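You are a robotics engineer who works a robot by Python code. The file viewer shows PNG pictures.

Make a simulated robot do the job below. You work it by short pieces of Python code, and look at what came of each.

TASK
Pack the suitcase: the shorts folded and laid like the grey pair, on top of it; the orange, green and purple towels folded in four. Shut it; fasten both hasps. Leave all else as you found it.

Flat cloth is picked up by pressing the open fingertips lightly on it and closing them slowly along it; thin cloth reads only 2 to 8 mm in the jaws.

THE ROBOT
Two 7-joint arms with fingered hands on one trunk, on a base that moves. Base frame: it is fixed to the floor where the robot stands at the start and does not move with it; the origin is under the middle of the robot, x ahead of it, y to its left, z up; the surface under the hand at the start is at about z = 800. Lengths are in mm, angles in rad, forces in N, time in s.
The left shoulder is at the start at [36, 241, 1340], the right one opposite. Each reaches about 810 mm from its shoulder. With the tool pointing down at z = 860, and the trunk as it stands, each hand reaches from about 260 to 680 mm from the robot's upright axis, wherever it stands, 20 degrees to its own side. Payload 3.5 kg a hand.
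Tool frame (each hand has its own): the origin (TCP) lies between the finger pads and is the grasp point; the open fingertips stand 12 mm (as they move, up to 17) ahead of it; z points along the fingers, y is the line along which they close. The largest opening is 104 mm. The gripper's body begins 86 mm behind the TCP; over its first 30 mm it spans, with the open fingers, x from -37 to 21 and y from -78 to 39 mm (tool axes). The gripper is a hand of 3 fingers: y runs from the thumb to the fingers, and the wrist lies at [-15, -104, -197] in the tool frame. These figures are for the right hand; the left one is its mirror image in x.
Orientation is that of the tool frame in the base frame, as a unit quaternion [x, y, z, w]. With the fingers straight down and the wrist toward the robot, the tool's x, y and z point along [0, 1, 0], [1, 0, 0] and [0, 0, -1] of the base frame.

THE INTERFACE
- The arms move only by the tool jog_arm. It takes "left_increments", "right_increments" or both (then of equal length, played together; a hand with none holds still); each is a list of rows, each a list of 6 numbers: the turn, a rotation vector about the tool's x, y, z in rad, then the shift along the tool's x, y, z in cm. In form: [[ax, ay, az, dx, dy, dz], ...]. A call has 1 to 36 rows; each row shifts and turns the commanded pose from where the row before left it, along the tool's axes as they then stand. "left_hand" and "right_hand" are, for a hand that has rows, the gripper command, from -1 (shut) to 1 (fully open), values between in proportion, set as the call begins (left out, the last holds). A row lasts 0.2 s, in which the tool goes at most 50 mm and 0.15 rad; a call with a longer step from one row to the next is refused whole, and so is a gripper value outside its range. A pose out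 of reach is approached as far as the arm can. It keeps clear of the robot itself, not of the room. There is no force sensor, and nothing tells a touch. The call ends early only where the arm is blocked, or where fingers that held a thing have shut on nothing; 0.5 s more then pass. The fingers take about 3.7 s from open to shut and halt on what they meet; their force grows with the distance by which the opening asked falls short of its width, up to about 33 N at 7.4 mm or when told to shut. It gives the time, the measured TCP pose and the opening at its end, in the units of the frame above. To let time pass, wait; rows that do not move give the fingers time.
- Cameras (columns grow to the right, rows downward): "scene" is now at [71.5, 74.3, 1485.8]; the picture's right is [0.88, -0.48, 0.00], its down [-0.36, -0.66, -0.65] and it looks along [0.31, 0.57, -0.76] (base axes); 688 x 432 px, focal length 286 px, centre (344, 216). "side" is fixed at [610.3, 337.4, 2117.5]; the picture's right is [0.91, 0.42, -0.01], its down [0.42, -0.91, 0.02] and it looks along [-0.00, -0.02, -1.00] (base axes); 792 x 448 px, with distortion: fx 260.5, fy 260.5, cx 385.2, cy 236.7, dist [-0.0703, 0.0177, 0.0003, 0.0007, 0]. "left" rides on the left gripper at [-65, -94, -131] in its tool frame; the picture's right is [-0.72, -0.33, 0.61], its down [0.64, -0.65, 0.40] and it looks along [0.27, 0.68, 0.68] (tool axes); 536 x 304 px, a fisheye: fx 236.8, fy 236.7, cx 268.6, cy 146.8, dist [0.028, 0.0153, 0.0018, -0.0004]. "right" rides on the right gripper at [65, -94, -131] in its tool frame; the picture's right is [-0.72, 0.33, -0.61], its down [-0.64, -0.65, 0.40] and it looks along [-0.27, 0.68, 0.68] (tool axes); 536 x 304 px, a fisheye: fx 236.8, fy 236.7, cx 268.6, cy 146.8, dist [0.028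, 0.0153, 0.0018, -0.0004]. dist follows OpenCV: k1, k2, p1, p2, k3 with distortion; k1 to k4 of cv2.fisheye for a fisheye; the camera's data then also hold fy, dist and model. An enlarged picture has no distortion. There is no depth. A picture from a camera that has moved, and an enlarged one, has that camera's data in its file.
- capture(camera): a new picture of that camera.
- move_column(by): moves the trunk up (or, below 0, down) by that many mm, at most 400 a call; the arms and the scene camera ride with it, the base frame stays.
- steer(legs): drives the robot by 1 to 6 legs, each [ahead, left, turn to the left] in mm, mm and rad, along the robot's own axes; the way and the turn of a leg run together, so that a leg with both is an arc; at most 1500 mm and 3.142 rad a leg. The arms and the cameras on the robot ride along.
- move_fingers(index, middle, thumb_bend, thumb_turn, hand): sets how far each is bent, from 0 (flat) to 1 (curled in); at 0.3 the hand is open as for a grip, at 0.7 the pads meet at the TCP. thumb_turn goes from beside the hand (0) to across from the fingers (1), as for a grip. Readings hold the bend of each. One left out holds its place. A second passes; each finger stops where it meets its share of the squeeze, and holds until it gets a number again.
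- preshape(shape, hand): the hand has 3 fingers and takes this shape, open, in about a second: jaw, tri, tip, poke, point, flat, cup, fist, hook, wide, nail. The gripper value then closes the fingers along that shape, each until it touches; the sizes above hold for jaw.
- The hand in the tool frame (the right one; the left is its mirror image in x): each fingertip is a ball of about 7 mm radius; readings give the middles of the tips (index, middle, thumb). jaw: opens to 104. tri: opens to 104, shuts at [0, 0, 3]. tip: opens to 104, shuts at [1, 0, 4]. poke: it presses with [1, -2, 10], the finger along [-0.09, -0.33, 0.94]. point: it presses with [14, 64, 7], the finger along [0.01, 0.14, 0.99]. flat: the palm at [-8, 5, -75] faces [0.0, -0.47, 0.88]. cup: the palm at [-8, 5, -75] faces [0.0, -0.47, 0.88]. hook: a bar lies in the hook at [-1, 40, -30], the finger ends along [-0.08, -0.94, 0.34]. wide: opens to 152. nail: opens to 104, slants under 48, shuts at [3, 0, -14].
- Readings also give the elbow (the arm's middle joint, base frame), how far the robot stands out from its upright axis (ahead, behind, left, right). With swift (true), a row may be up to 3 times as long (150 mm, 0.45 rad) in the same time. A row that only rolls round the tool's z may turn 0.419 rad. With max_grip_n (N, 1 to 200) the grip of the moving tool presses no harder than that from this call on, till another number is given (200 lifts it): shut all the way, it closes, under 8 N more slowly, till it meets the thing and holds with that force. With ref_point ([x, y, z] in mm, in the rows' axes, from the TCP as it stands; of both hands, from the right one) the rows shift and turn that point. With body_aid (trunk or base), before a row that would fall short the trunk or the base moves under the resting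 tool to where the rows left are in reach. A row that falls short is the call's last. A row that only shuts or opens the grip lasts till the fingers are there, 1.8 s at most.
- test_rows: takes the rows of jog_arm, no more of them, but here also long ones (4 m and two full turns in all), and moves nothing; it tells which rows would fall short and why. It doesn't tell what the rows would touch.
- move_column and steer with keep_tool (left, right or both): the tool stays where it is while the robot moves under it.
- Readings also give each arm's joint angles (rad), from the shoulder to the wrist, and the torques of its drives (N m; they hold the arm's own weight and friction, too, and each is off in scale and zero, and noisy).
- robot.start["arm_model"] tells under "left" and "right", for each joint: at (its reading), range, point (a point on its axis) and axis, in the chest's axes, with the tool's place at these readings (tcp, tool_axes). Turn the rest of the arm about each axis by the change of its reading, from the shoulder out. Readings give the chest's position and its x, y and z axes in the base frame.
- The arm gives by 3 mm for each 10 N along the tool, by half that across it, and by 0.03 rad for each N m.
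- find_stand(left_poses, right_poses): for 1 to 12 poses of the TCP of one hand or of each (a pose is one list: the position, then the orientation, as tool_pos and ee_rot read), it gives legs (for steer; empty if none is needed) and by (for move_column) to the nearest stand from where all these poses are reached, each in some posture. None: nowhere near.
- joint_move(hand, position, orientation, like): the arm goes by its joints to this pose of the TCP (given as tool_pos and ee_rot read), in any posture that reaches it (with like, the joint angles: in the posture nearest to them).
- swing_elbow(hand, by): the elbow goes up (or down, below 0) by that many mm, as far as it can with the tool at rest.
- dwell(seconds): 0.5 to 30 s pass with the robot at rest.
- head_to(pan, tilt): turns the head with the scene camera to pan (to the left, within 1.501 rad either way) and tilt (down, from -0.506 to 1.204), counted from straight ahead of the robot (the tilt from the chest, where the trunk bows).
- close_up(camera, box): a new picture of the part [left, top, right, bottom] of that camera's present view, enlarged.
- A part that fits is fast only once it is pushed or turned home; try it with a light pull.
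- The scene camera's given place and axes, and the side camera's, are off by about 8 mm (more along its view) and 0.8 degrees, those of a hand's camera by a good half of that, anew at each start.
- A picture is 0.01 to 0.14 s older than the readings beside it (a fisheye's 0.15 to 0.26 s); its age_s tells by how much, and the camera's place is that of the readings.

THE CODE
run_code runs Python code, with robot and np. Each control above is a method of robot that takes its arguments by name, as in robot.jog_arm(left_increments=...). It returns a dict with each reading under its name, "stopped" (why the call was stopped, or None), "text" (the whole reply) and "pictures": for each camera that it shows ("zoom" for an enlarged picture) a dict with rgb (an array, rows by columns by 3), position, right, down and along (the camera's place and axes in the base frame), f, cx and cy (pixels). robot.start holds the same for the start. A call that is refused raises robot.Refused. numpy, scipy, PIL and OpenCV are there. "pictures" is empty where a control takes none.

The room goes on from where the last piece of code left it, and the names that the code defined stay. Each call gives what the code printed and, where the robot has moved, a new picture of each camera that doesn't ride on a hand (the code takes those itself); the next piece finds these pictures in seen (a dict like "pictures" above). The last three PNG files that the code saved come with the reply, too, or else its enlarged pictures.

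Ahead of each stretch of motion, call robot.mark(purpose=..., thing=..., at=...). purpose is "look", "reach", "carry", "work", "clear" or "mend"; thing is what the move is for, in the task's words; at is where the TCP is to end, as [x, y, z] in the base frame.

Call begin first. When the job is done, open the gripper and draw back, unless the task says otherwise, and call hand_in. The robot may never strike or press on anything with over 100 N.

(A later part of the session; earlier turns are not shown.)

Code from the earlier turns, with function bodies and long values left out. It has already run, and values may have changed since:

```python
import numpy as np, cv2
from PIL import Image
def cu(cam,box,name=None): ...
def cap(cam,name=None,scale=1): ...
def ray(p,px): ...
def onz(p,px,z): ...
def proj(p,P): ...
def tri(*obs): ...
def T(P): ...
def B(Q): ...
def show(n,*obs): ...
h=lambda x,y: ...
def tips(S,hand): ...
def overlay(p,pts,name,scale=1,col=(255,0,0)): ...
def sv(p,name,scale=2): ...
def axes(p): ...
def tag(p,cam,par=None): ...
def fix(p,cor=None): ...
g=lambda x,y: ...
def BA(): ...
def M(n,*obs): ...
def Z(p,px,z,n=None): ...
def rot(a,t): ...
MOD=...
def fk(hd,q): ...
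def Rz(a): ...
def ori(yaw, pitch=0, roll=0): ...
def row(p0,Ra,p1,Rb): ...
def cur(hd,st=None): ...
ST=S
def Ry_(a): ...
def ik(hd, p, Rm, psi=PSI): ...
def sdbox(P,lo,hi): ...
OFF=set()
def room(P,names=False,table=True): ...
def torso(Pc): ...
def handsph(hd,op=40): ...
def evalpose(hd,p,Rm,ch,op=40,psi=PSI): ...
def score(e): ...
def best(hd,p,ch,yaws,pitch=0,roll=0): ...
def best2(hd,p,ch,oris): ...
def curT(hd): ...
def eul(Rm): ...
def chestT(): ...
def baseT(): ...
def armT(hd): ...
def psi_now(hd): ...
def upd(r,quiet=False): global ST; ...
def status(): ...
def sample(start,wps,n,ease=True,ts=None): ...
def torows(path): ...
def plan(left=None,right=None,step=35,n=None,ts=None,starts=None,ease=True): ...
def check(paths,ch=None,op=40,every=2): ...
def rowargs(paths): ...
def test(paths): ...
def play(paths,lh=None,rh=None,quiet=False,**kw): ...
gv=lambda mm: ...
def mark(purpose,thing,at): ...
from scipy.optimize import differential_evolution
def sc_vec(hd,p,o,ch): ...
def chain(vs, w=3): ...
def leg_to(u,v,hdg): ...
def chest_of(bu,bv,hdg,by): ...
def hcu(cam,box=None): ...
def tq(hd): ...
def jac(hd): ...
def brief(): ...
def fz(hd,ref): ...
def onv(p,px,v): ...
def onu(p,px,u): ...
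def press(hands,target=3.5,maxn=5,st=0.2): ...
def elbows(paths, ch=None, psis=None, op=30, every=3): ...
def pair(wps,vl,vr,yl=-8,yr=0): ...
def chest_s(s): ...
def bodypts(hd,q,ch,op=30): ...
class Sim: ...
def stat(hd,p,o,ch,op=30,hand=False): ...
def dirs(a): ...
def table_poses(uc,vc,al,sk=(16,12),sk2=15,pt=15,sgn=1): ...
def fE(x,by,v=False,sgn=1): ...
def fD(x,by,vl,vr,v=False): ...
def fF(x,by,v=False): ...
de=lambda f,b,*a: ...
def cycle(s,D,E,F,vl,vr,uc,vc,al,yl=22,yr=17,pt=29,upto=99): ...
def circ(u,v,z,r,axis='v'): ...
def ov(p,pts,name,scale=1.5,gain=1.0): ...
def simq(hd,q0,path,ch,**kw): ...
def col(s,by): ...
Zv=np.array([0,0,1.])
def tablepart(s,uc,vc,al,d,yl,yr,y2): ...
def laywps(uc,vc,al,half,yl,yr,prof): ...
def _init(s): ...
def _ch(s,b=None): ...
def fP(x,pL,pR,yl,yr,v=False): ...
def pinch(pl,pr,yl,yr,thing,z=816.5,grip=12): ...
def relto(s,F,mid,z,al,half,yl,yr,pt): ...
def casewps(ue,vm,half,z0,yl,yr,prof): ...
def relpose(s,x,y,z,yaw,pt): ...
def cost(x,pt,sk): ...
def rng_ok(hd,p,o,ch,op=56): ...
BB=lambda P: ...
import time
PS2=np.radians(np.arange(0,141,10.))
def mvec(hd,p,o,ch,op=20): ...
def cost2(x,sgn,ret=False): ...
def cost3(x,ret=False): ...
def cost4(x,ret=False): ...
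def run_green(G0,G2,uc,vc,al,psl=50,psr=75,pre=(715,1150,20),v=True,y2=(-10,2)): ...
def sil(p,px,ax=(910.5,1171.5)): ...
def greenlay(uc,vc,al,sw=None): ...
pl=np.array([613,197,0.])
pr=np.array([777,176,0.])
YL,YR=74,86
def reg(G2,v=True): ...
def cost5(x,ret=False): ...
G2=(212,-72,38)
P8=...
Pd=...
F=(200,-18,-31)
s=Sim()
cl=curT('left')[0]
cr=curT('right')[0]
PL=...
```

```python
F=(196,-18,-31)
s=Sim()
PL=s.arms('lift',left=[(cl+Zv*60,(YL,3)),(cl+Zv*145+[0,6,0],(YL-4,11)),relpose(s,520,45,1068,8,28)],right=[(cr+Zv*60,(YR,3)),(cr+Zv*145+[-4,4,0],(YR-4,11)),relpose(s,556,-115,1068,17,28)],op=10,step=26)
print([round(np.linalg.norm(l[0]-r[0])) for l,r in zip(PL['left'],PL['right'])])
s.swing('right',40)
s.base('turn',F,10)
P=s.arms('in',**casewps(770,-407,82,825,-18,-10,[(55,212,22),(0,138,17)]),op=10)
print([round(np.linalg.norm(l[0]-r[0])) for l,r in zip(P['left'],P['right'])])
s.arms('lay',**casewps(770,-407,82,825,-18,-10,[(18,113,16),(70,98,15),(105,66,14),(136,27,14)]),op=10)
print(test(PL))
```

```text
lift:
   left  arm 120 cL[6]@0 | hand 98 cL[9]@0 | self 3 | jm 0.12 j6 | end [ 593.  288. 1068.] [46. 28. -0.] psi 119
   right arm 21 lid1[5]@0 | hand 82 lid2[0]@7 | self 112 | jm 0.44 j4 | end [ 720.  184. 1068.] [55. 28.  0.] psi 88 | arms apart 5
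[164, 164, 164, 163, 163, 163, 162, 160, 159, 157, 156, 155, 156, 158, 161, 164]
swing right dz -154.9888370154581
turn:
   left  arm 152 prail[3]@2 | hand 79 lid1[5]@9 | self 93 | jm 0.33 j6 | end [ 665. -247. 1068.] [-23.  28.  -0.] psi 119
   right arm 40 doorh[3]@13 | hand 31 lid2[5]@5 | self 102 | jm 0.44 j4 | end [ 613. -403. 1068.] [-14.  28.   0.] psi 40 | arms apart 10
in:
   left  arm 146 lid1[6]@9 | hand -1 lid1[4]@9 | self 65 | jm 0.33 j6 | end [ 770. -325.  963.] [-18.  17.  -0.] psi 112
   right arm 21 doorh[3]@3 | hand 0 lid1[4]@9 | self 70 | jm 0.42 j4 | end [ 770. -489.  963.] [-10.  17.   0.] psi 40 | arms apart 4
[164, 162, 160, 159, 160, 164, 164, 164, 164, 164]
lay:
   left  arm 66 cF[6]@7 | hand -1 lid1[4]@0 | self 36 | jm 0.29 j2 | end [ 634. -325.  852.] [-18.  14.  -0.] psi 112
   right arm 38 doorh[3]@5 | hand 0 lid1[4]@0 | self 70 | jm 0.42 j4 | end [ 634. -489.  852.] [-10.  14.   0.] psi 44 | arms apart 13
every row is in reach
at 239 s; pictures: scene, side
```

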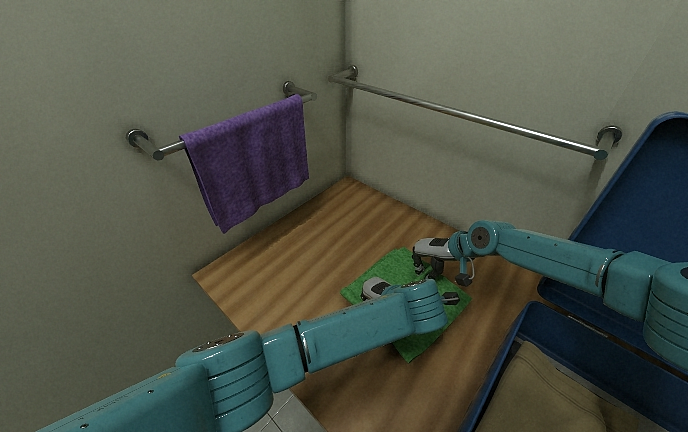

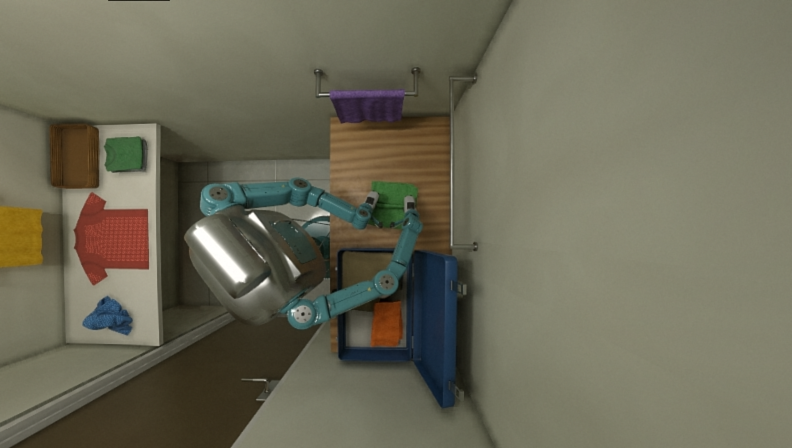

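```python
s=Sim(); s.v=False
PL=s.arms('lift',left=[(cl+Zv*60,(YL,3)),(cl+Zv*145+[0,6,0],(YL-5,11)),relpose(s,520,45,1068,5,28)],right=[(cr+Zv*60,(YR,3)),(cr+Zv*145+[-4,4,0],(YR-3,11)),relpose(s,556,-115,1068,19,28)],op=10,step=26)
mark('carry','green towel',(634,-407,852))
play(PL); brief()
pl_=hcu('left'); pr_=hcu('right'); sv(pl_,'l.png',1.5); sv(pr_,'r.png',1.5)
z=cu('scene',[250,150,460,330],'z.png')
s=Sim(); s.swing('right',36); s.base('turn',F,10)
```

```text
t 242.3 base [212.5 -70.3  38.3] chest [ 236.1  -50.5 1261.4] pitch 0.088
  left [ 591.6  287.2 1065.7] [43.5 28.1 -0. ] op 2.9 elb [ 276.6  392.5 1206.2] psi 100.0 q [1.48, 0.37, -1.63, 2.05, 0.24, -1.74, 1.69]
  right [ 720.2  184.3 1065.2] [57.2 27.9 -0. ] op 0.3 elb [ 696.9 -251.4 1199.4] psi 88.0 q [1.38, 0.83, -1.48, 2.07, 0.31, -0.97, 1.26]
  err left [-0.7 -0.4 -2.3]
  err right [ 0.4 -0.1 -2.8]
left [ 591.6  287.2 1065.7] [43.5 28.1 -0. ] op 2.9 [[-6.6, 3.7, 4.4], [10.8, 6.1, 3.9], [-2.9, -14.5, 3.0]] [9.36, -0.09, 4.74, 1.54, -0.84, -0.47, -0.03]
right [ 720.2  184.3 1065.2] [57.2 27.9 -0. ] op 0.3 [[5.9, 5.5, 5.6], [-11.4, 6.4, 5.1], [-1.9, -15.3, 3.6]] [12.52, 2.8, 7.66, 1.12, -0.77, -0.03, -0.03]
l.png (304, 536, 3) 236.8
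r.png (304, 536, 3) 236.8
swing right dz -170.91838479181737
turn:
   left  arm 115 prail[3]@2 | hand 78 lid1[5]@9 | self 105 | jm 0.27 j6 | end [ 664. -247. 1066.] [-26.  28.   0.] psi 100
   right arm 52 doorh[3]@13 | hand 31 lid2[5]@5 | self 95 | jm 0.44 j4 | end [ 613. -402. 1065.] [-12.  28.   0.] psi 36 | arms apart 24
at 243 s; pictures: scene, side, l.png, r.png, z.png
```

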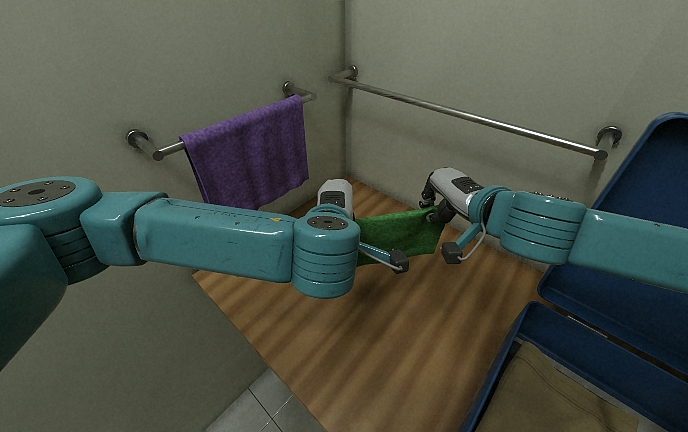

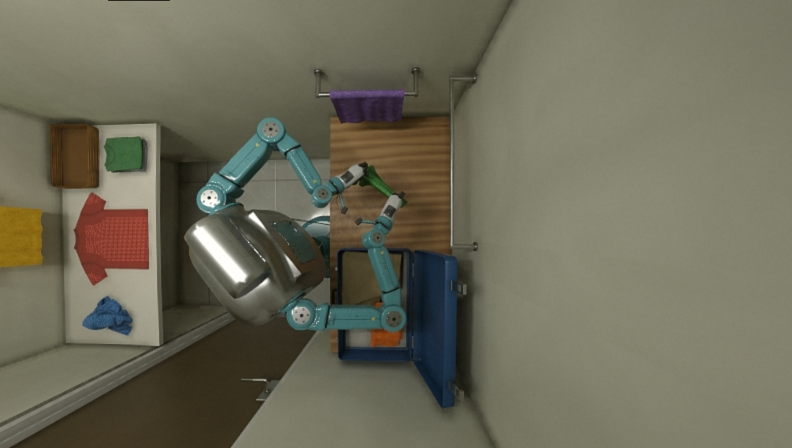

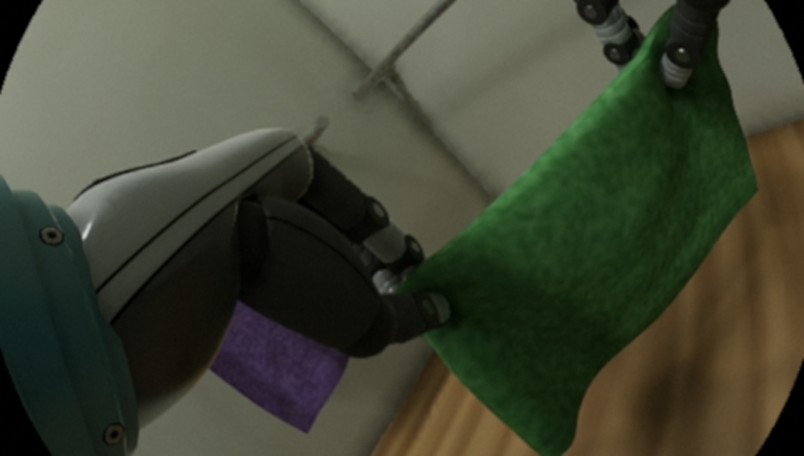

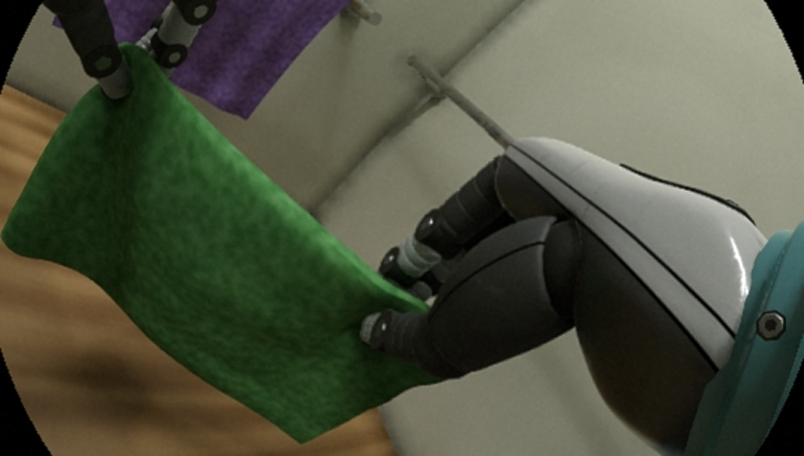

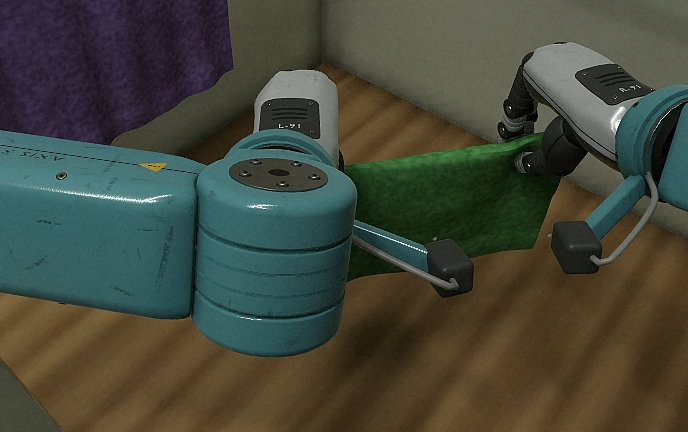

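```python
upd(robot.swing_elbow(hand='right',by=-172))
s=Sim(); s.base('turn',F,10)
if s.worst>20:
    upd(robot.steer(legs=[leg_to(*F)]))
    s=Sim()
    P=s.arms('in',**casewps(770,-407,82,825,-18,-8,[(55,212,22),(0,138,17)]),op=10,step=26)
    s.arms('lay',**casewps(770,-407,82,825,-18,-8,[(18,113,16),(70,98,15),(105,66,14),(136,27,14)]),op=10)
    print(test(P))
a=tag(cu('side',[335,280,425,375],'s1.png'),'side')
```

```text
t 245.1 base [212.5 -70.4  38.3] chest [ 236.2  -50.4 1260.4] pitch 0.088
  left [ 591.7  286.9 1065.4] [43.5 28.1 -0. ] op 2.9 elb [ 276.9  392.4 1205. ] psi 100.0 q [1.48, 0.37, -1.63, 2.05, 0.24, -1.74, 1.69]
  right [ 721.   183.3 1065.2] [57.3 27.9 -0. ] op 0.3 elb [ 598.7 -205.8 1029.8] psi 36.0 q [0.63, 0.4, -0.5, 2.07, 0.3, -1.22, 0.41]
turn:
   left  arm 115 prail[3]@2 | hand 78 lid1[5]@9 | self 105 | jm 0.26 j6 | end [ 664. -247. 1065.] [-26.  28.   0.] psi 100
   right arm 48 doorh[3]@13 | hand 31 lid2[5]@5 | self 97 | jm 0.44 j4 | end [ 613. -403. 1066.] [-12.  28.  -0.] psi 36 | arms apart 24
t 248.7 base [197.9 -19.  -31. ] chest [ 222.2  -33.8 1260.4] pitch 0.088
  left [ 662.4 -249.1 1065.4] [-26.   28.1   0. ] op 1.9 elb [ 651.4   82.7 1205.1] psi 100.0 q [1.48, 0.37, -1.63, 2.05, 0.24, -1.74, 1.69]
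  right [ 610.9 -405.9 1065.4] [-12.2  27.9  -0. ] op 0.0 elb [ 202.9 -428.1 1030. ] psi 36.0 q [0.63, 0.41, -0.5, 2.07, 0.29, -1.22, 0.41]
in:
   left  arm 146 lid1[6]@11 | hand -1 lid1[4]@11 | self 68 | jm 0.26 j6 | end [ 770. -325.  963.] [-18.  17.   0.] psi 92
   right arm 27 doorh[3]@4 | hand 0 lid1[4]@11 | self 67 | jm 0.38 j4 | end [ 770. -489.  963.] [-8. 17.  0.] psi 36 | arms apart 12
lay:
   left  arm 66 cF[6]@7 | hand -1 lid1[4]@0 | self 38 | jm 0.36 j2 | end [ 634. -325.  852.] [-18.  14.   0.] psi 92
   right arm 41 doorh[3]@5 | hand 0 lid1[4]@0 | self 67 | jm 0.38 j4 | end [ 634. -489.  852.] [-8. 14.  0.] psi 44 | arms apart 16
every row is in reach
at 249 s; pictures: scene, side, s1.png
```

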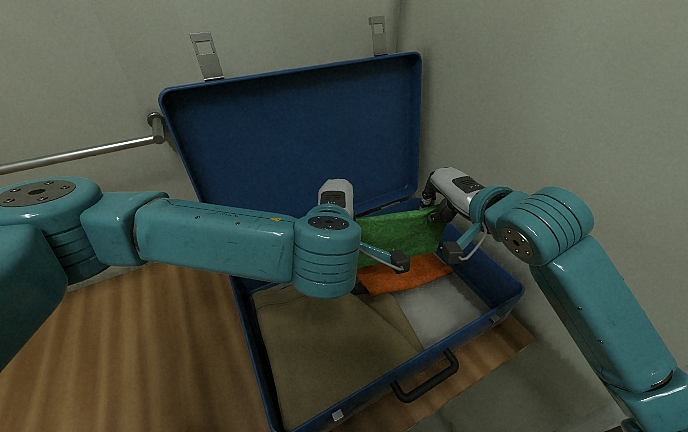

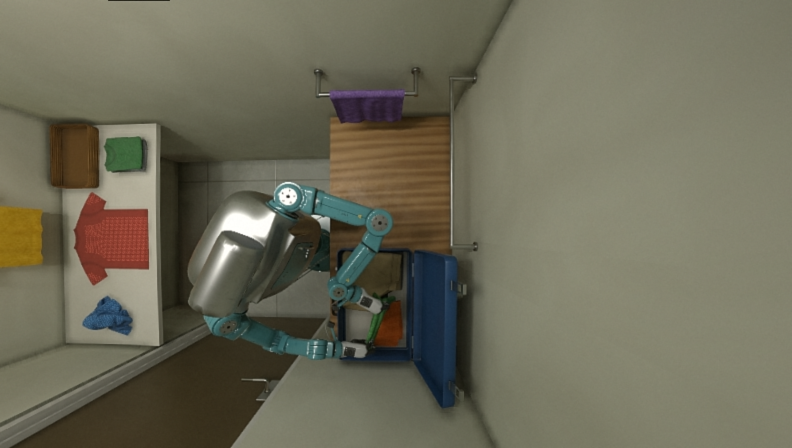

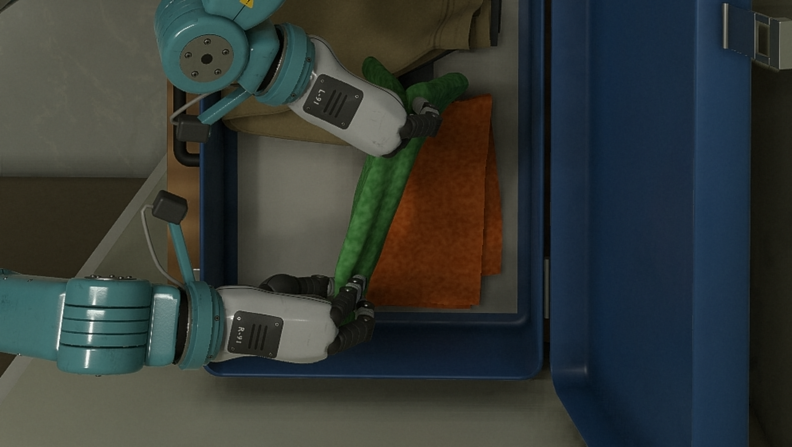

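```python
s=Sim()
P=s.arms('in',**casewps(770,-407,82,825,-17,-7,[(55,212,25),(0,138,22)]),op=10,step=26)
play(P); brief()
a=tag(cu('side',[335,280,425,375],'s1.png'),'side')
pl_=hcu('left'); pr_=hcu('right'); sv(pl_,'l.png',1.5); sv(pr_,'r.png',1.5)
```

```text
in:
   left  arm 147 lid2[3]@3 | hand 2 lid1[4]@11 | self 67 | jm 0.26 j6 | end [ 770. -325.  963.] [-17.  22.   0.] psi 100
   right arm 26 doorh[3]@4 | hand 3 lid1[4]@11 | self 71 | jm 0.44 j4 | end [ 770. -489.  963.] [-7. 22.  0.] psi 36 | arms apart 13
t 252.3 base [197.9 -19.  -31. ] chest [ 222.3  -33.9 1260.2] pitch 0.088
  left [ 770.4 -325.1  963. ] [-16.9  21.8  -0.1] op 0.6 elb [ 611.1   12.4 1167. ] psi 96.00000000000001 q [1.36, 0.1, -1.63, 1.19, 0.27, -1.31, 1.64]
  right [ 770.3 -488.9  963.4] [-6.9 22.4  0. ] op 0.0 elb [ 329.2 -405.1 1110.7] psi 36.0 q [1.07, 0.13, -0.6, 0.79, 0.72, -0.61, -0.19]
  err left [ 0.4 -0.1  0. ]
  err right [0.3 0.1 0.4]
left [ 770.4 -325.1  963. ] [-16.9  21.8  -0.1] op 0.6 [[-6.0, 1.4, 4.8], [11.0, 2.7, 2.6], [-4.2, -16.0, 3.3]] [11.2, -0.27, 4.4, 1.84, -0.77, -0.26, 0.0]
right [ 770.3 -488.9  963.4] [-6.9 22.4  0. ] op 0.0 [[5.7, 2.8, 4.2], [-11.4, 6.4, 5.1], [-4.4, -14.9, 2.8]] [17.94, 1.23, 3.52, 5.65, -0.09, 1.12, 0.01]
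l.png (304, 536, 3) 236.8
r.png (304, 536, 3) 236.8
at 254 s; pictures: scene, side, s1.png, l.png, r.png
```

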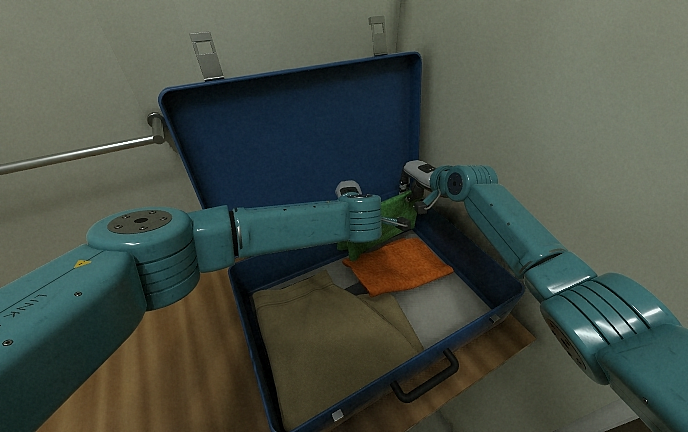

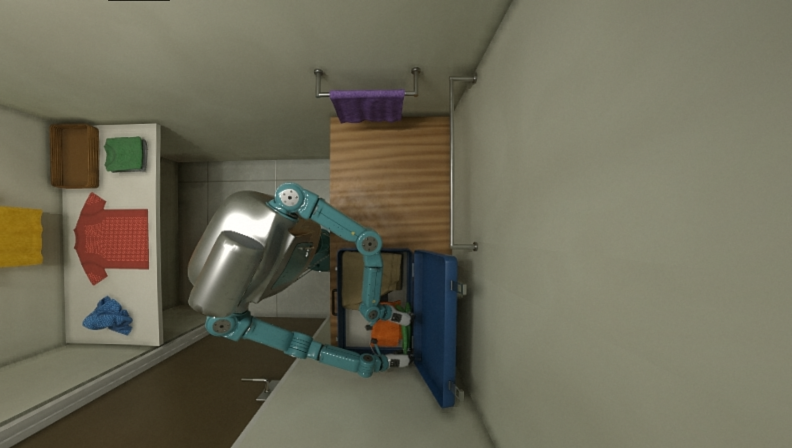

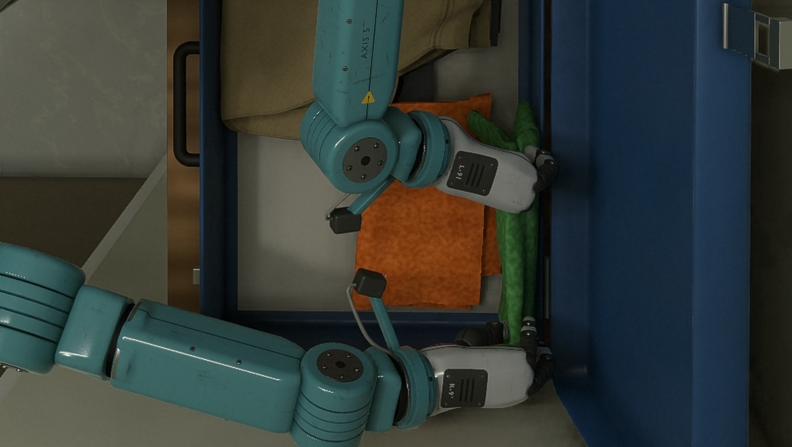

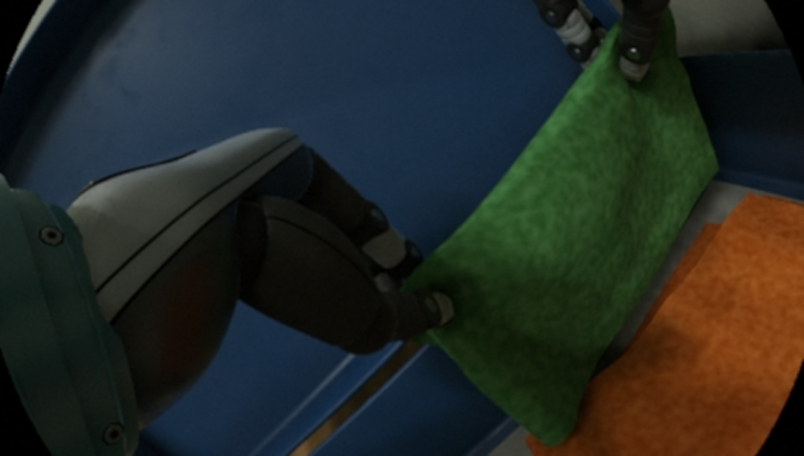

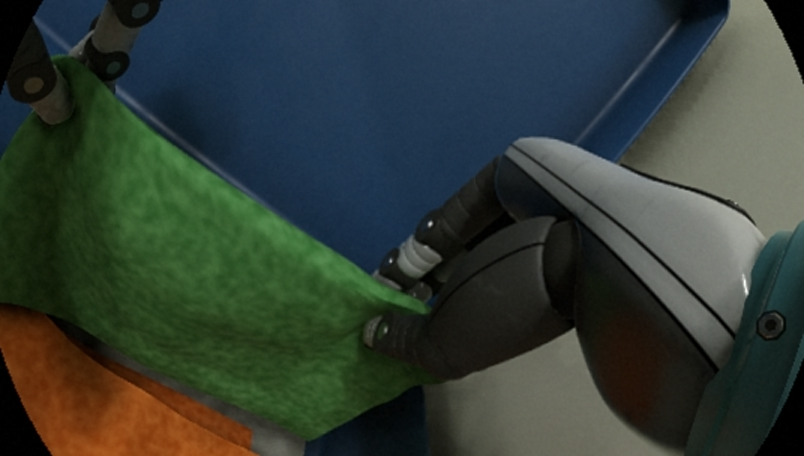

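```python
M('front-left corner',(a,(470,117)),(pl_,g(553,445)))
M('front-right corner',(pl_,g(718,168)),(pr_,g(307,441)))
M('orange top back-right',(a,(479,305)),(pl_,g(750,196)))
M('orange inner back-right',(a,(502,273)),(pl_,g(707,225)))
M('orange back-left',(a,(492,95)),(pl_,g(529,438)))
```

```text
front-left corner [ 717.6 -309.6  858.9] [0.9, 0.9]
front-right corner [ 742.7 -516.6  852.5] [1.8, 1.8]
orange top back-right [ 730.3 -530.4  813.3] [1.0, 1.0]
orange inner back-right [ 755.3 -498.1  806.3] [0.3, 0.3]
orange back-left [ 743.4 -294.3  834.8] [1.5, 1.5]
at 254 s; pictures: none, as the robot has not moved
```

```python
prof=[(6,116,21),(42,102,20),(82,92,18),(118,72,16),(144,48,15),(158,27,14)]
W=casewps(770,-407,82,820,-17,-7,prof); W['left']=[((p[0],p[1],p[2]+7),o) for p,o in W['left']]
s=Sim(); P=s.arms('lay',**W,op=10,step=16)
print(len(P['left']),test(P))
if s.worst>20: play(P); brief()
a=tag(cu('side',[335,280,425,375],'s1.png'),'side')
pl_=hcu('left'); pr_=hcu('right'); sv(pl_,'l.png',1.5); sv(pr_,'r.png',1.5)
```

```text
lay:
   left  arm 60 cF[6]@18 | hand 1 lid1[4]@0 | self 34 | jm 0.33 j2 | end [ 612. -325.  854.] [-17.  14.   0.] psi 96
   right arm 46 wallR[6]@18 | hand 3 lid1[4]@0 | self 67 | jm 0.43 j4 | end [ 612. -489.  847.] [-7. 14.  0.] psi 36 | arms apart 15
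19 every row is in reach
t 257.7 base [197.9 -19.  -31. ] chest [ 222.3  -32.7 1260.5] pitch 0.087
  left [ 614.8 -324.9  859.5] [-17.   14.6   0.1] op 0.0 elb [ 549.2   -4.5 1087.1] psi 84.0 q [1.05, -0.06, -1.61, 1.27, 0.09, -1.52, 1.74]
  right [ 612.1 -488.2  849.5] [-7.  13.9 -0.2] op 0.0 elb [ 188.3 -428.3 1026.1] psi 40.0 q [0.59, 0.44, -0.56, 1.37, 0.63, -0.73, -0.03]
  err left [2.8 0.1 5.5]
  err right [0.1 0.8 2.5]
left [ 614.8 -324.9  859.5] [-17.   14.6   0.1] op 0.0 [[-9.9, 0.2, 3.0], [11.6, 4.3, 3.2], [-4.9, -16.9, 4.3]] [4.16, -3.99, 1.68, 2.96, 1.43, 0.29, -0.1]
right [ 612.1 -488.2  849.5] [-7.  13.9 -0.2] op 0.0 [[5.7, 2.8, 4.2], [-10.4, 5.8, 3.6], [-4.0, -15.4, 3.7]] [11.5, 5.22, 5.26, 3.7, -0.63, 0.31, -0.07]
l.png (304, 536, 3) 236.8
r.png (304, 536, 3) 236.8
at 259 s; pictures: scene, side, s1.png, l.png, r.png
```

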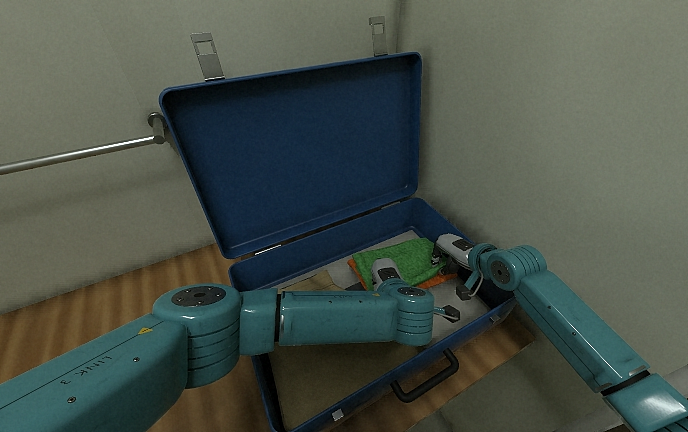

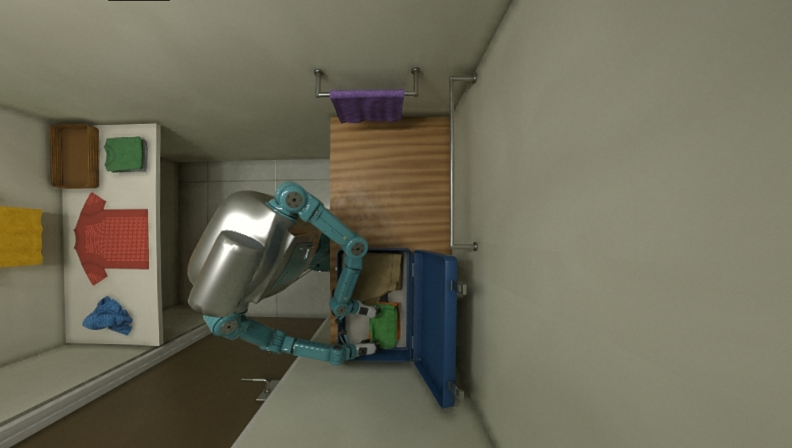

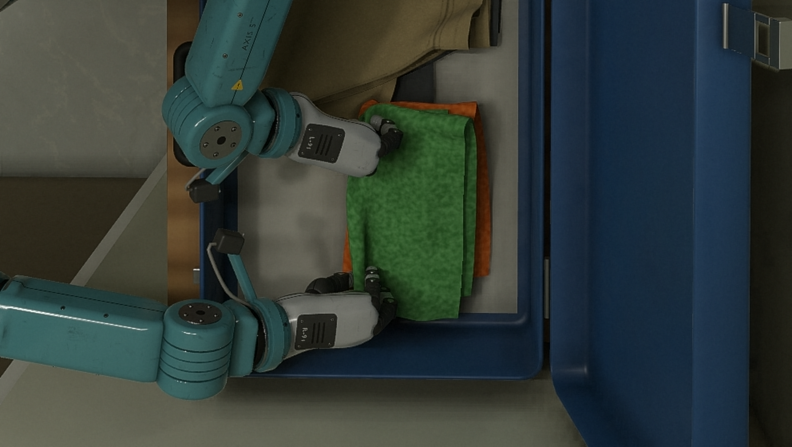

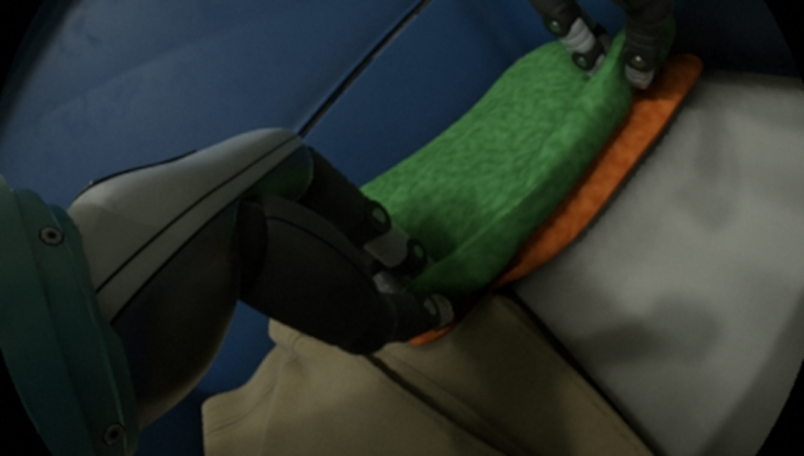

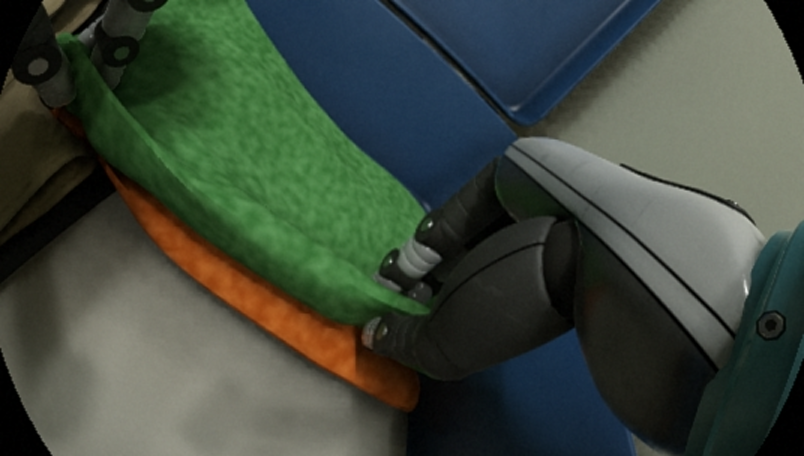

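```python
mark('clear','green towel',(600,-305,985))
play(plan(left=[((613,-324,872),(-17,13)),((598,-321,882),(-17,11))],right=[((610,-488,857),(-7,13)),((593,-485,868),(-7,12))],n=7,ease=False),lh=gv(30),rh=gv(30),quiet=True)
brief()
play(plan(left=[((594,-316,915),(-18,11)),((610,-290,990),(-22,14))],right=[((589,-481,902),(-9,12)),((596,-470,980),(-16,15))]))
a=tag(cu('side',[335,280,425,375],'s1.png'),'side')
pl_=hcu('left'); pr_=hcu('right')
for q,nm in ((pl_,'l.png'),(pr_,'r.png')):
    im=cv2.resize(q['rgb'],None,fx=1.5,fy=1.5,interpolation=cv2.INTER_CUBIC); Image.fromarray(np.clip(im*1.5,0,255).astype(np.uint8)).save(nm)
print({k:v for k,v in ST.items() if 'stand' in k or 'out' in k})
```

```text
left [ 595.6 -320.3  875.9] [-17.1  10.7   0.1] op 31.4 [[-6.3, 22.3, 4.3], [11.4, 22.2, 4.6], [-0.4, -23.1, 2.9]] [9.61, -5.6, 4.26, 3.57, -0.52, -0.11, -0.02]
right [ 593.1 -486.5  866.9] [-6.9 12.  -0.2] op 31.7 [[6.2, 22.3, 4.1], [-10.6, 21.6, 3.8], [0.6, -23.0, 2.7]] [11.89, 3.77, 5.04, 5.19, 0.1, 0.74, 0.08]
t 262.4 base [197.9 -19.  -31. ] chest [ 222.2  -33.6 1260.7] pitch 0.088
  left [ 610.2 -290.2  990.4] [-22.   14.   -0.3] op 31.4 elb [ 605.3   28.7 1133.9] psi 84.0 q [1.22, 0.13, -1.47, 1.78, 0.26, -1.79, 1.59]
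  right [ 595.2 -470.   980.2] [-16.   14.8  -0. ] op 31.7 elb [ 187.4 -441.2 1035.6] psi 36.0 q [0.62, 0.48, -0.47, 1.83, 0.42, -1.19, 0.33]
  err left [ 0.2 -0.2  0.4]
  err right [-0.8 -0.   0.2]
{'stands out': [630.0, 240.0, 310.0, 440.0], "left joints allow a turn about the tool's z of": [3.491, -1.571], "right joints allow a turn about the tool's z of": [1.222, -2.618]}
at 262 s; pictures: scene, side, s1.png, l.png, r.png
```

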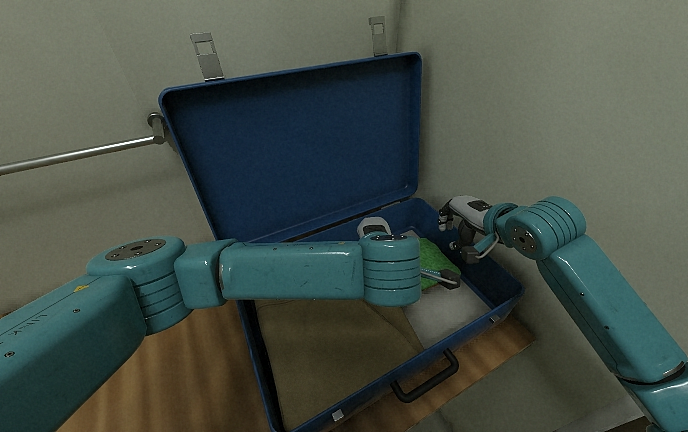

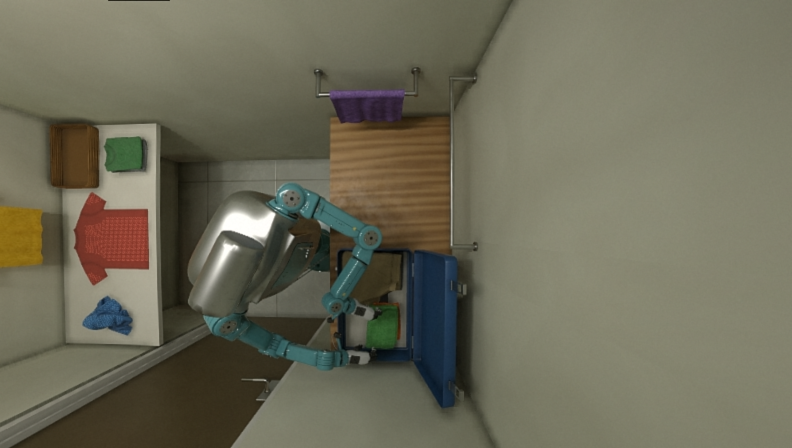

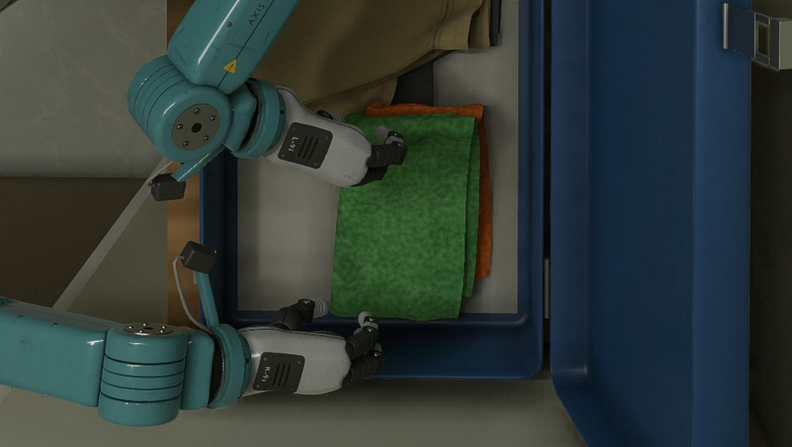

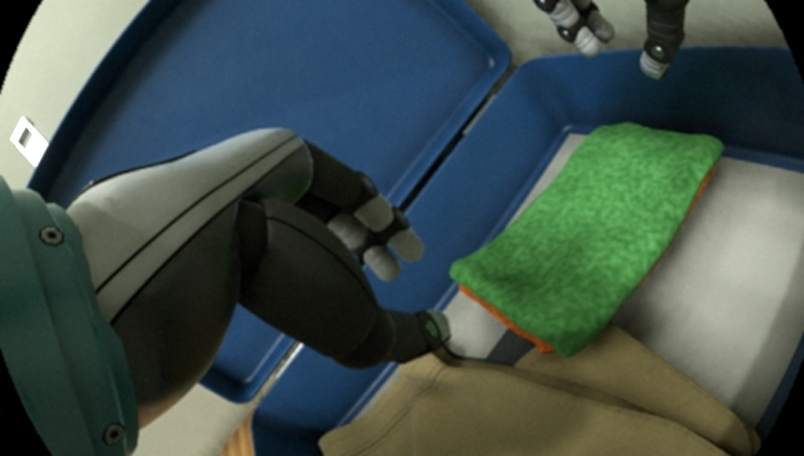

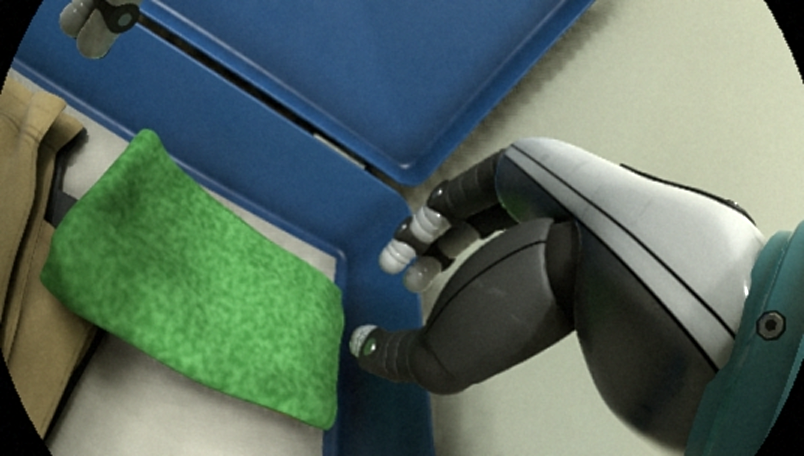

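```python
M('g back-left',(pl_,g(452,268)),(pr_,g(147,130)))
M('g back-left2',(a,(473,118)),(pr_,g(147,130)))
M('g front-left',(pl_,g(566,354)),(pr_,g(42,276)))
M('g front-right',(a,(332,314)),(pl_,g(721,143)),(pr_,g(333,426)))
M('g back-right',(a,(458,318)),(pl_,g(600,128)))
OFF.update(['gtowel','ptowel'])
def railm(ch,yl=90,yr=90):
    m={}
    for hd,u_,y in (('left',491,yl),('right',714,yr)):
        m[hd]=np.min([mvec(hd,p,o,ch) for p,o in (((u_,545,1225),(y,7)),((u_,510,1385),(y,22)))],axis=0)
    return m
def cost6(x,sgn,one,ret=False):
    bu,bv,h,uc,vc,al,gu,gv_,gh=x; ch=chest_of(bu,bv,h,-80); a_,b_=dirs(al); c=np.array([uc,vc,0.]); ch2=ch if one else chest_of(gu,gv_,gh,-80)
    W=laywps(uc,vc,al,110.5,0,0,[(-40,215,21),(210,24,16)]); m=railm(ch)
    for hd,sg,y in (('left',-1,-8),('right',1,4)):
        m[hd]=np.min([m[hd]]+[mvec(hd,p,o,ch) for p,o in W[hd]]+[mvec(hd,c+sgn*sg*a_*82+Zv*817,(al+sgn*90+y,0),ch2,66)],axis=0)
    cs=np.array([c+a_*i*115+b_*j*140 for i in(-1,1) for j in(-1,1)]); edge=min(cs[:,0].min()-400,cs[:,1].min()+5,980-cs[:,0].max(),600-cs[:,1].max())
    if ret: return {hd:m[hd].round() for hd in MOD},edge
    return -min(m['left'][3:12].max(),m['right'][3:12].max(),45)+max(0,-edge)+(0 if one else 0.05*abs(gh+31)+0.02*np.hypot(gu-bu,gv_-bv))
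t0=time.time()
xa=differential_evolution(cost6,[(150,230),(-60,150),(30,70),(520,780),(200,420),(20,90),(130,235),(-50,230),(-30,40)],args=(-1,False),maxiter=45,popsize=7,seed=1,polish=False).x; print(xa.round(),cost6(xa,-1,False,True),time.time()-t0)
```

```text
g back-left [ 708.5 -313.1  892.4] [0.3, 0.3]
g back-left2 [ 721.9 -307.3  878.5] [1.8, 1.8]
g front-left [ 585.5 -310.2  870.8] [0.9, 0.9]
g front-right [ 570.7 -530.4  839.7] [0.7, 0.7, 0.3]
g back-right [ 707.  -534.   836.3] [1.5, 1.5]
[220. -11.  63. 645. 312.  62. 173.  63.  25.] ({'left': array([-82., -69., -56., -43., -29., -17.,  -5.,   6.,  12.,  16.,  22.,
        24.,  17.,   3., -44.]), 'right': array([-35., -22.,  -9.,   4.,  17.,  26.,  26.,  21.,  26.,  26.,  26.,
        26.,  13., -31., -66.])}, np.float64(66.95465167629044)) 15.088005065917969
at 262 s; pictures: none, as the robot has not moved
```

```python
def costR(x,ret=False):
    m=railm(chest_of(*x,-80))
    if ret: return {k:v.round() for k,v in m.items()}
    return -min(m['left'][3:11].max(),m['right'][3:10].max(),55)+0.1*x[2]
x=de(costR,[(150,232),(-80,200),(25,80)]); print(x.round(),costR(x,True))
def costE(x,ret=False):
    bu,bv,h,uc,vc,al=x; ch=chest_of(bu,bv,h,-80); a_,b_=dirs(al); c=np.array([uc,vc,0.])
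    W=laywps(uc,vc,al,110.5,0,0,[(-40,215,21),(210,24,16)]); m={}
    for hd,sg,y in (('left',1,-6),('right',-1,6)):
        m[hd]=np.min([mvec(hd,p,o,ch) for p,o in W[hd]]+[mvec(hd,c+sg*a_*82+Zv*817,(al-90+y,0),ch,66)],axis=0)
    cs=np.array([c+a_*i*115+b_*j*140 for i in(-1,1) for j in(-1,1)]); edge=min(cs[:,0].min()-400,cs[:,1].min()+5,980-cs[:,0].max(),600-cs[:,1].max())
    if ret: return {hd:m[hd].round() for hd in MOD},edge
    return -min(m['left'][3:12].max(),m['right'][3:12].max(),50)+max(0,-edge)
x=differential_evolution(costE,[(100,235),(-60,200),(-5,60),(520,780),(150,420),(30,100)],maxiter=45,popsize=8,seed=1,polish=False).x; print(x.round(),costE(x,True))
```

```text
[231. -22.  64.] {'left': array([-79., -66., -53., -39., -26., -13.,  -1.,  11.,  15.,  19.,  26.,
        28.,  30.,  31.,  31.]), 'right': array([ 28.,  28.,  28.,  28.,  28.,  28.,  28.,  28.,  28.,  28.,  28.,
        28.,  28.,  23., -22.])}
[113. 109.  19. 579. 296.  38.] ({'left': array([-31., -22., -11.,   1.,  14.,  26.,  38.,  24.,  11.,   4.,   4.,
         9.,  20.,  -4., -49.]), 'right': array([-47., -36., -24., -12.,  -1.,   4.,   5.,  10.,  18.,  30.,  39.,
        38.,  34.,  22.,  -7.])}, np.float64(2.172151991038561))
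at 262 s; pictures: none, as the robot has not moved
```

```python
def mvec2(hd,p,o,ch,op=20,det=False):
    e=evalpose(hd,np.array(p,float),ori(*o),ch,op,psi=PS2)
    if e is None: return np.full(len(PS2),-100-0.01*np.linalg.norm(np.array(p)-ch[0]))
    if det: print(hd,np.round(p),o,'q4 %.2f'%e['Q'][0,3],'\n   jm',(e['jm']*200).round(),'\n   self',(e['selfc']+15).round(),'\n   room',e['room'].round())
    return np.minimum(np.minimum(e['jm']*200,e['selfc']+15),e['room'])
def cost7(x,ret=False):
    bu,bv,h,uc,vc,al,gu,gv_,gh=x; ch=chest_of(bu,bv,h,-80); a_,b_=dirs(al); c=np.array([uc,vc,0.]); ch2=chest_of(gu,gv_,gh,-80)
    W=laywps(uc,vc,al,110.5,0,0,[(-35,215,21),(210,24,16)]); m={}; m2={}
    for hd,u_,sg,y in (('left',491,1,-6),('right',714,-1,6)):
        ws=W[hd]+[((u_,548,1174),(90,5)),((u_,510,1385),(90,22))]
        m[hd]=np.min([mvec2(hd,p,o,ch,det=ret==2) for p,o in ws],axis=0); m2[hd]=mvec2(hd,c+sg*a_*82+Zv*817,(al-90+y,0),ch2,66,det=ret==2)
    cs=np.array([c+a_*i*115+b_*j*140 for i in(-1,1) for j in(-1,1)]); edge=min(cs[:,0].min()-400,cs[:,1].min()+5,980-cs[:,0].max(),600-cs[:,1].max())
    if ret: return {hd:m[hd].round() for hd in MOD},{hd:m2[hd].round() for hd in MOD},edge
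    return -min(np.minimum(m['left'],m2['left'])[3:12].max(),np.minimum(m['right'],m2['right'])[3:12].max(),45)+max(0,-edge)+0.03*abs(gh+31)+0.01*np.hypot(gu-bu,gv_-bv)
xa=differential_evolution(cost7,[(170,232),(-60,150),(30,70),(520,780),(200,420),(20,90),(130,235),(-50,230),(-30,40)],maxiter=70,popsize=8,seed=3,polish=False).x; print(xa.round(),cost7(xa,2))
```

```text
left [ 508.  521. 1018.] (np.float64(74.35972570164796), 21) q4 1.43 
   jm [-17.   3.  22.  40.  56.  70.  82.  91.  93.  97. 100.  97.  90.  81.
  69.] 
   self [-33. -15.   2.  19.  35.  49.  61.  71.  79.  83.  85.  83.  79.  72.
  62.] 
   room [129. 129. 129. 129. 129. 129. 129. 129. 129. 129. 129. 128. 129. 129.
 129.]
left [442. 285. 827.] (np.float64(74.35972570164796), 16) q4 1.64 
   jm [28. 43. 56. 67. 75. 60. 48. 39. 34. 32. 35. 41. 34. 18. -0.] 
   self [-86. -69. -50. -30.  -9.  11.  30.  37.  38.  38.  38.  38.  33.  26.
  16.] 
   room [141. 141. 141. 141. 141. 141. 141. 141. 141. 141. 141. 141. 141. 141.
 141.]
left [ 491  548 1174] (90, 5) q4 1.03 
   jm [-38. -22.  -6.  10.  25.  25.  28.  33.  42.  53.  66.  78.  76.  72.
  66.] 
   self [-1.  9. 18. 28. 38. 46. 53. 59. 63. 65. 65. 63. 60. 55. 50.] 
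   room [160. 156. 152. 149. 147. 147. 148. 150. 154. 159. 160. 160. 160. 160.
 160.]
left [ 491  510 1385] (90, 22) q4 0.87 
   jm [-79. -66. -52. -38. -24. -10.   2.  10.  12.  16.  22.  31.  42.  49.
  48.] 
   self [-32. -24. -17.  -9.  -1.   6.  12.  17.  22.  26.  29.  31.  33.  34.
  34.] 
   room [248. 248. 248. 248. 248. 248. 248. 248. 248. 248. 248. 248. 248. 248.
 248.]
left [597. 428. 817.] (np.float64(-21.64027429835204), 0) q4 1.11 
   jm [ 69.  87. 104. 120. 135. 148. 158. 162. 162. 162. 159. 121.  84.  48.
 -56.] 
   self [ 44.  57.  70.  82.  94. 104. 113. 120. 125. 128. 129. 127. 124. 119.
 113.] 
   room [106. 106. 106. 106. 106. 106. 100.  92.  85.  77.  64.  52.  42.  36.
  33.]
right [ 721.  461. 1018.] (np.float64(74.35972570164796), 21) q4 1.60 
   jm [ 91. 115. 139. 162. 184. 204. 221. 234. 243. 196. 145.  97.  55.  17.
 -17.] 
   self [ 65.  83. 101. 118. 134. 147. 159. 167. 172. 174. 173. 168. 161. 151.
 138.] 
   room [105.  97.  95. 100.  83.  72.  56.  43.  43.  54.  58.  69.  91. 119.
 150.]
right [655. 225. 827.] (np.float64(74.35972570164796), 16) q4 2.06 
   jm [ 84. 112. 136. 136. 136. 136. 136. 136. 136. 136. 136.  90.  29. -15.
 -48.] 
   self [ 53.  77. 100. 123. 144. 153. 153. 153. 153. 153. 153. 153. 153. 153.
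 153.] 
   room [-7. 10. 27. 31. 37. 43. 51. 60. 46. 25. 10.  9. 19. 26. 50.]
right [ 714  548 1174] (90, 5) q4 0.46 
   jm [31. 31. 31. 31. 31. 31. 31. 31. 31. 31. 31. 31. 31. 31. 21.] 
   self [84. 87. 90. 93. 95. 97. 98. 99. 99. 99. 98. 96. 94. 92. 89.] 
   room [160. 160. 160. 160. 160. 160. 160. 160. 160. 160. 160. 160. 160. 160.
 160.]
right [ 714  510 1385] (90, 22) q4 0.74 
   jm [ 88.  88.  88.  88.  88.  88.  88.  88.  88.  88.  88.  88.  66.  24.
 -20.] 
   self [ 92.  98. 104. 109. 113. 116. 118. 120. 121. 120. 119. 117. 114. 110.
 105.] 
   room [222. 222. 222. 213. 204. 199. 195. 195. 198. 203. 211. 221. 222. 222.
 222.]
right [553. 271. 817.] (np.float64(-9.64027429835204), 0) q4 1.33 
   jm [-5. 12. 27. 40. 33. 29. 28. 31. 38. 48. 60. 59. 49. 37. 23.] 
   self [-59. -40. -16.  -2.  10.  21.  31.  40.  46.  50.  52.  51.  47.  42.
  34.] 
   room [ 69.  47.  33.  32.  39.  51.  66.  85. 107. 132. 158. 167. 167. 167.
 167.]
[232. -21.  63. 575. 349.  74. 200.  18.  35.] ({'left': array([-86., -69., -52., -38., -24., -10.,   2.,  10.,  12.,  16.,  22.,
        31.,  33.,  18.,  -0.]), 'right': array([ -7.,  10.,  27.,  31.,  31.,  31.,  31.,  31.,  31.,  25.,  10.,
         9.,  19., -15., -48.])}, {'left': array([ 44.,  57.,  70.,  82.,  94., 104., 100.,  92.,  85.,  77.,  64.,
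        52.,  42.,  36., -56.]), 'right': array([-59., -40., -16.,  -2.,  10.,  21.,  28.,  31.,  38.,  48.,  52.,
        51.,  47.,  37.,  23.])}, np.float64(8.989549127383896))
at 262 s; pictures: none, as the robot has not moved
```

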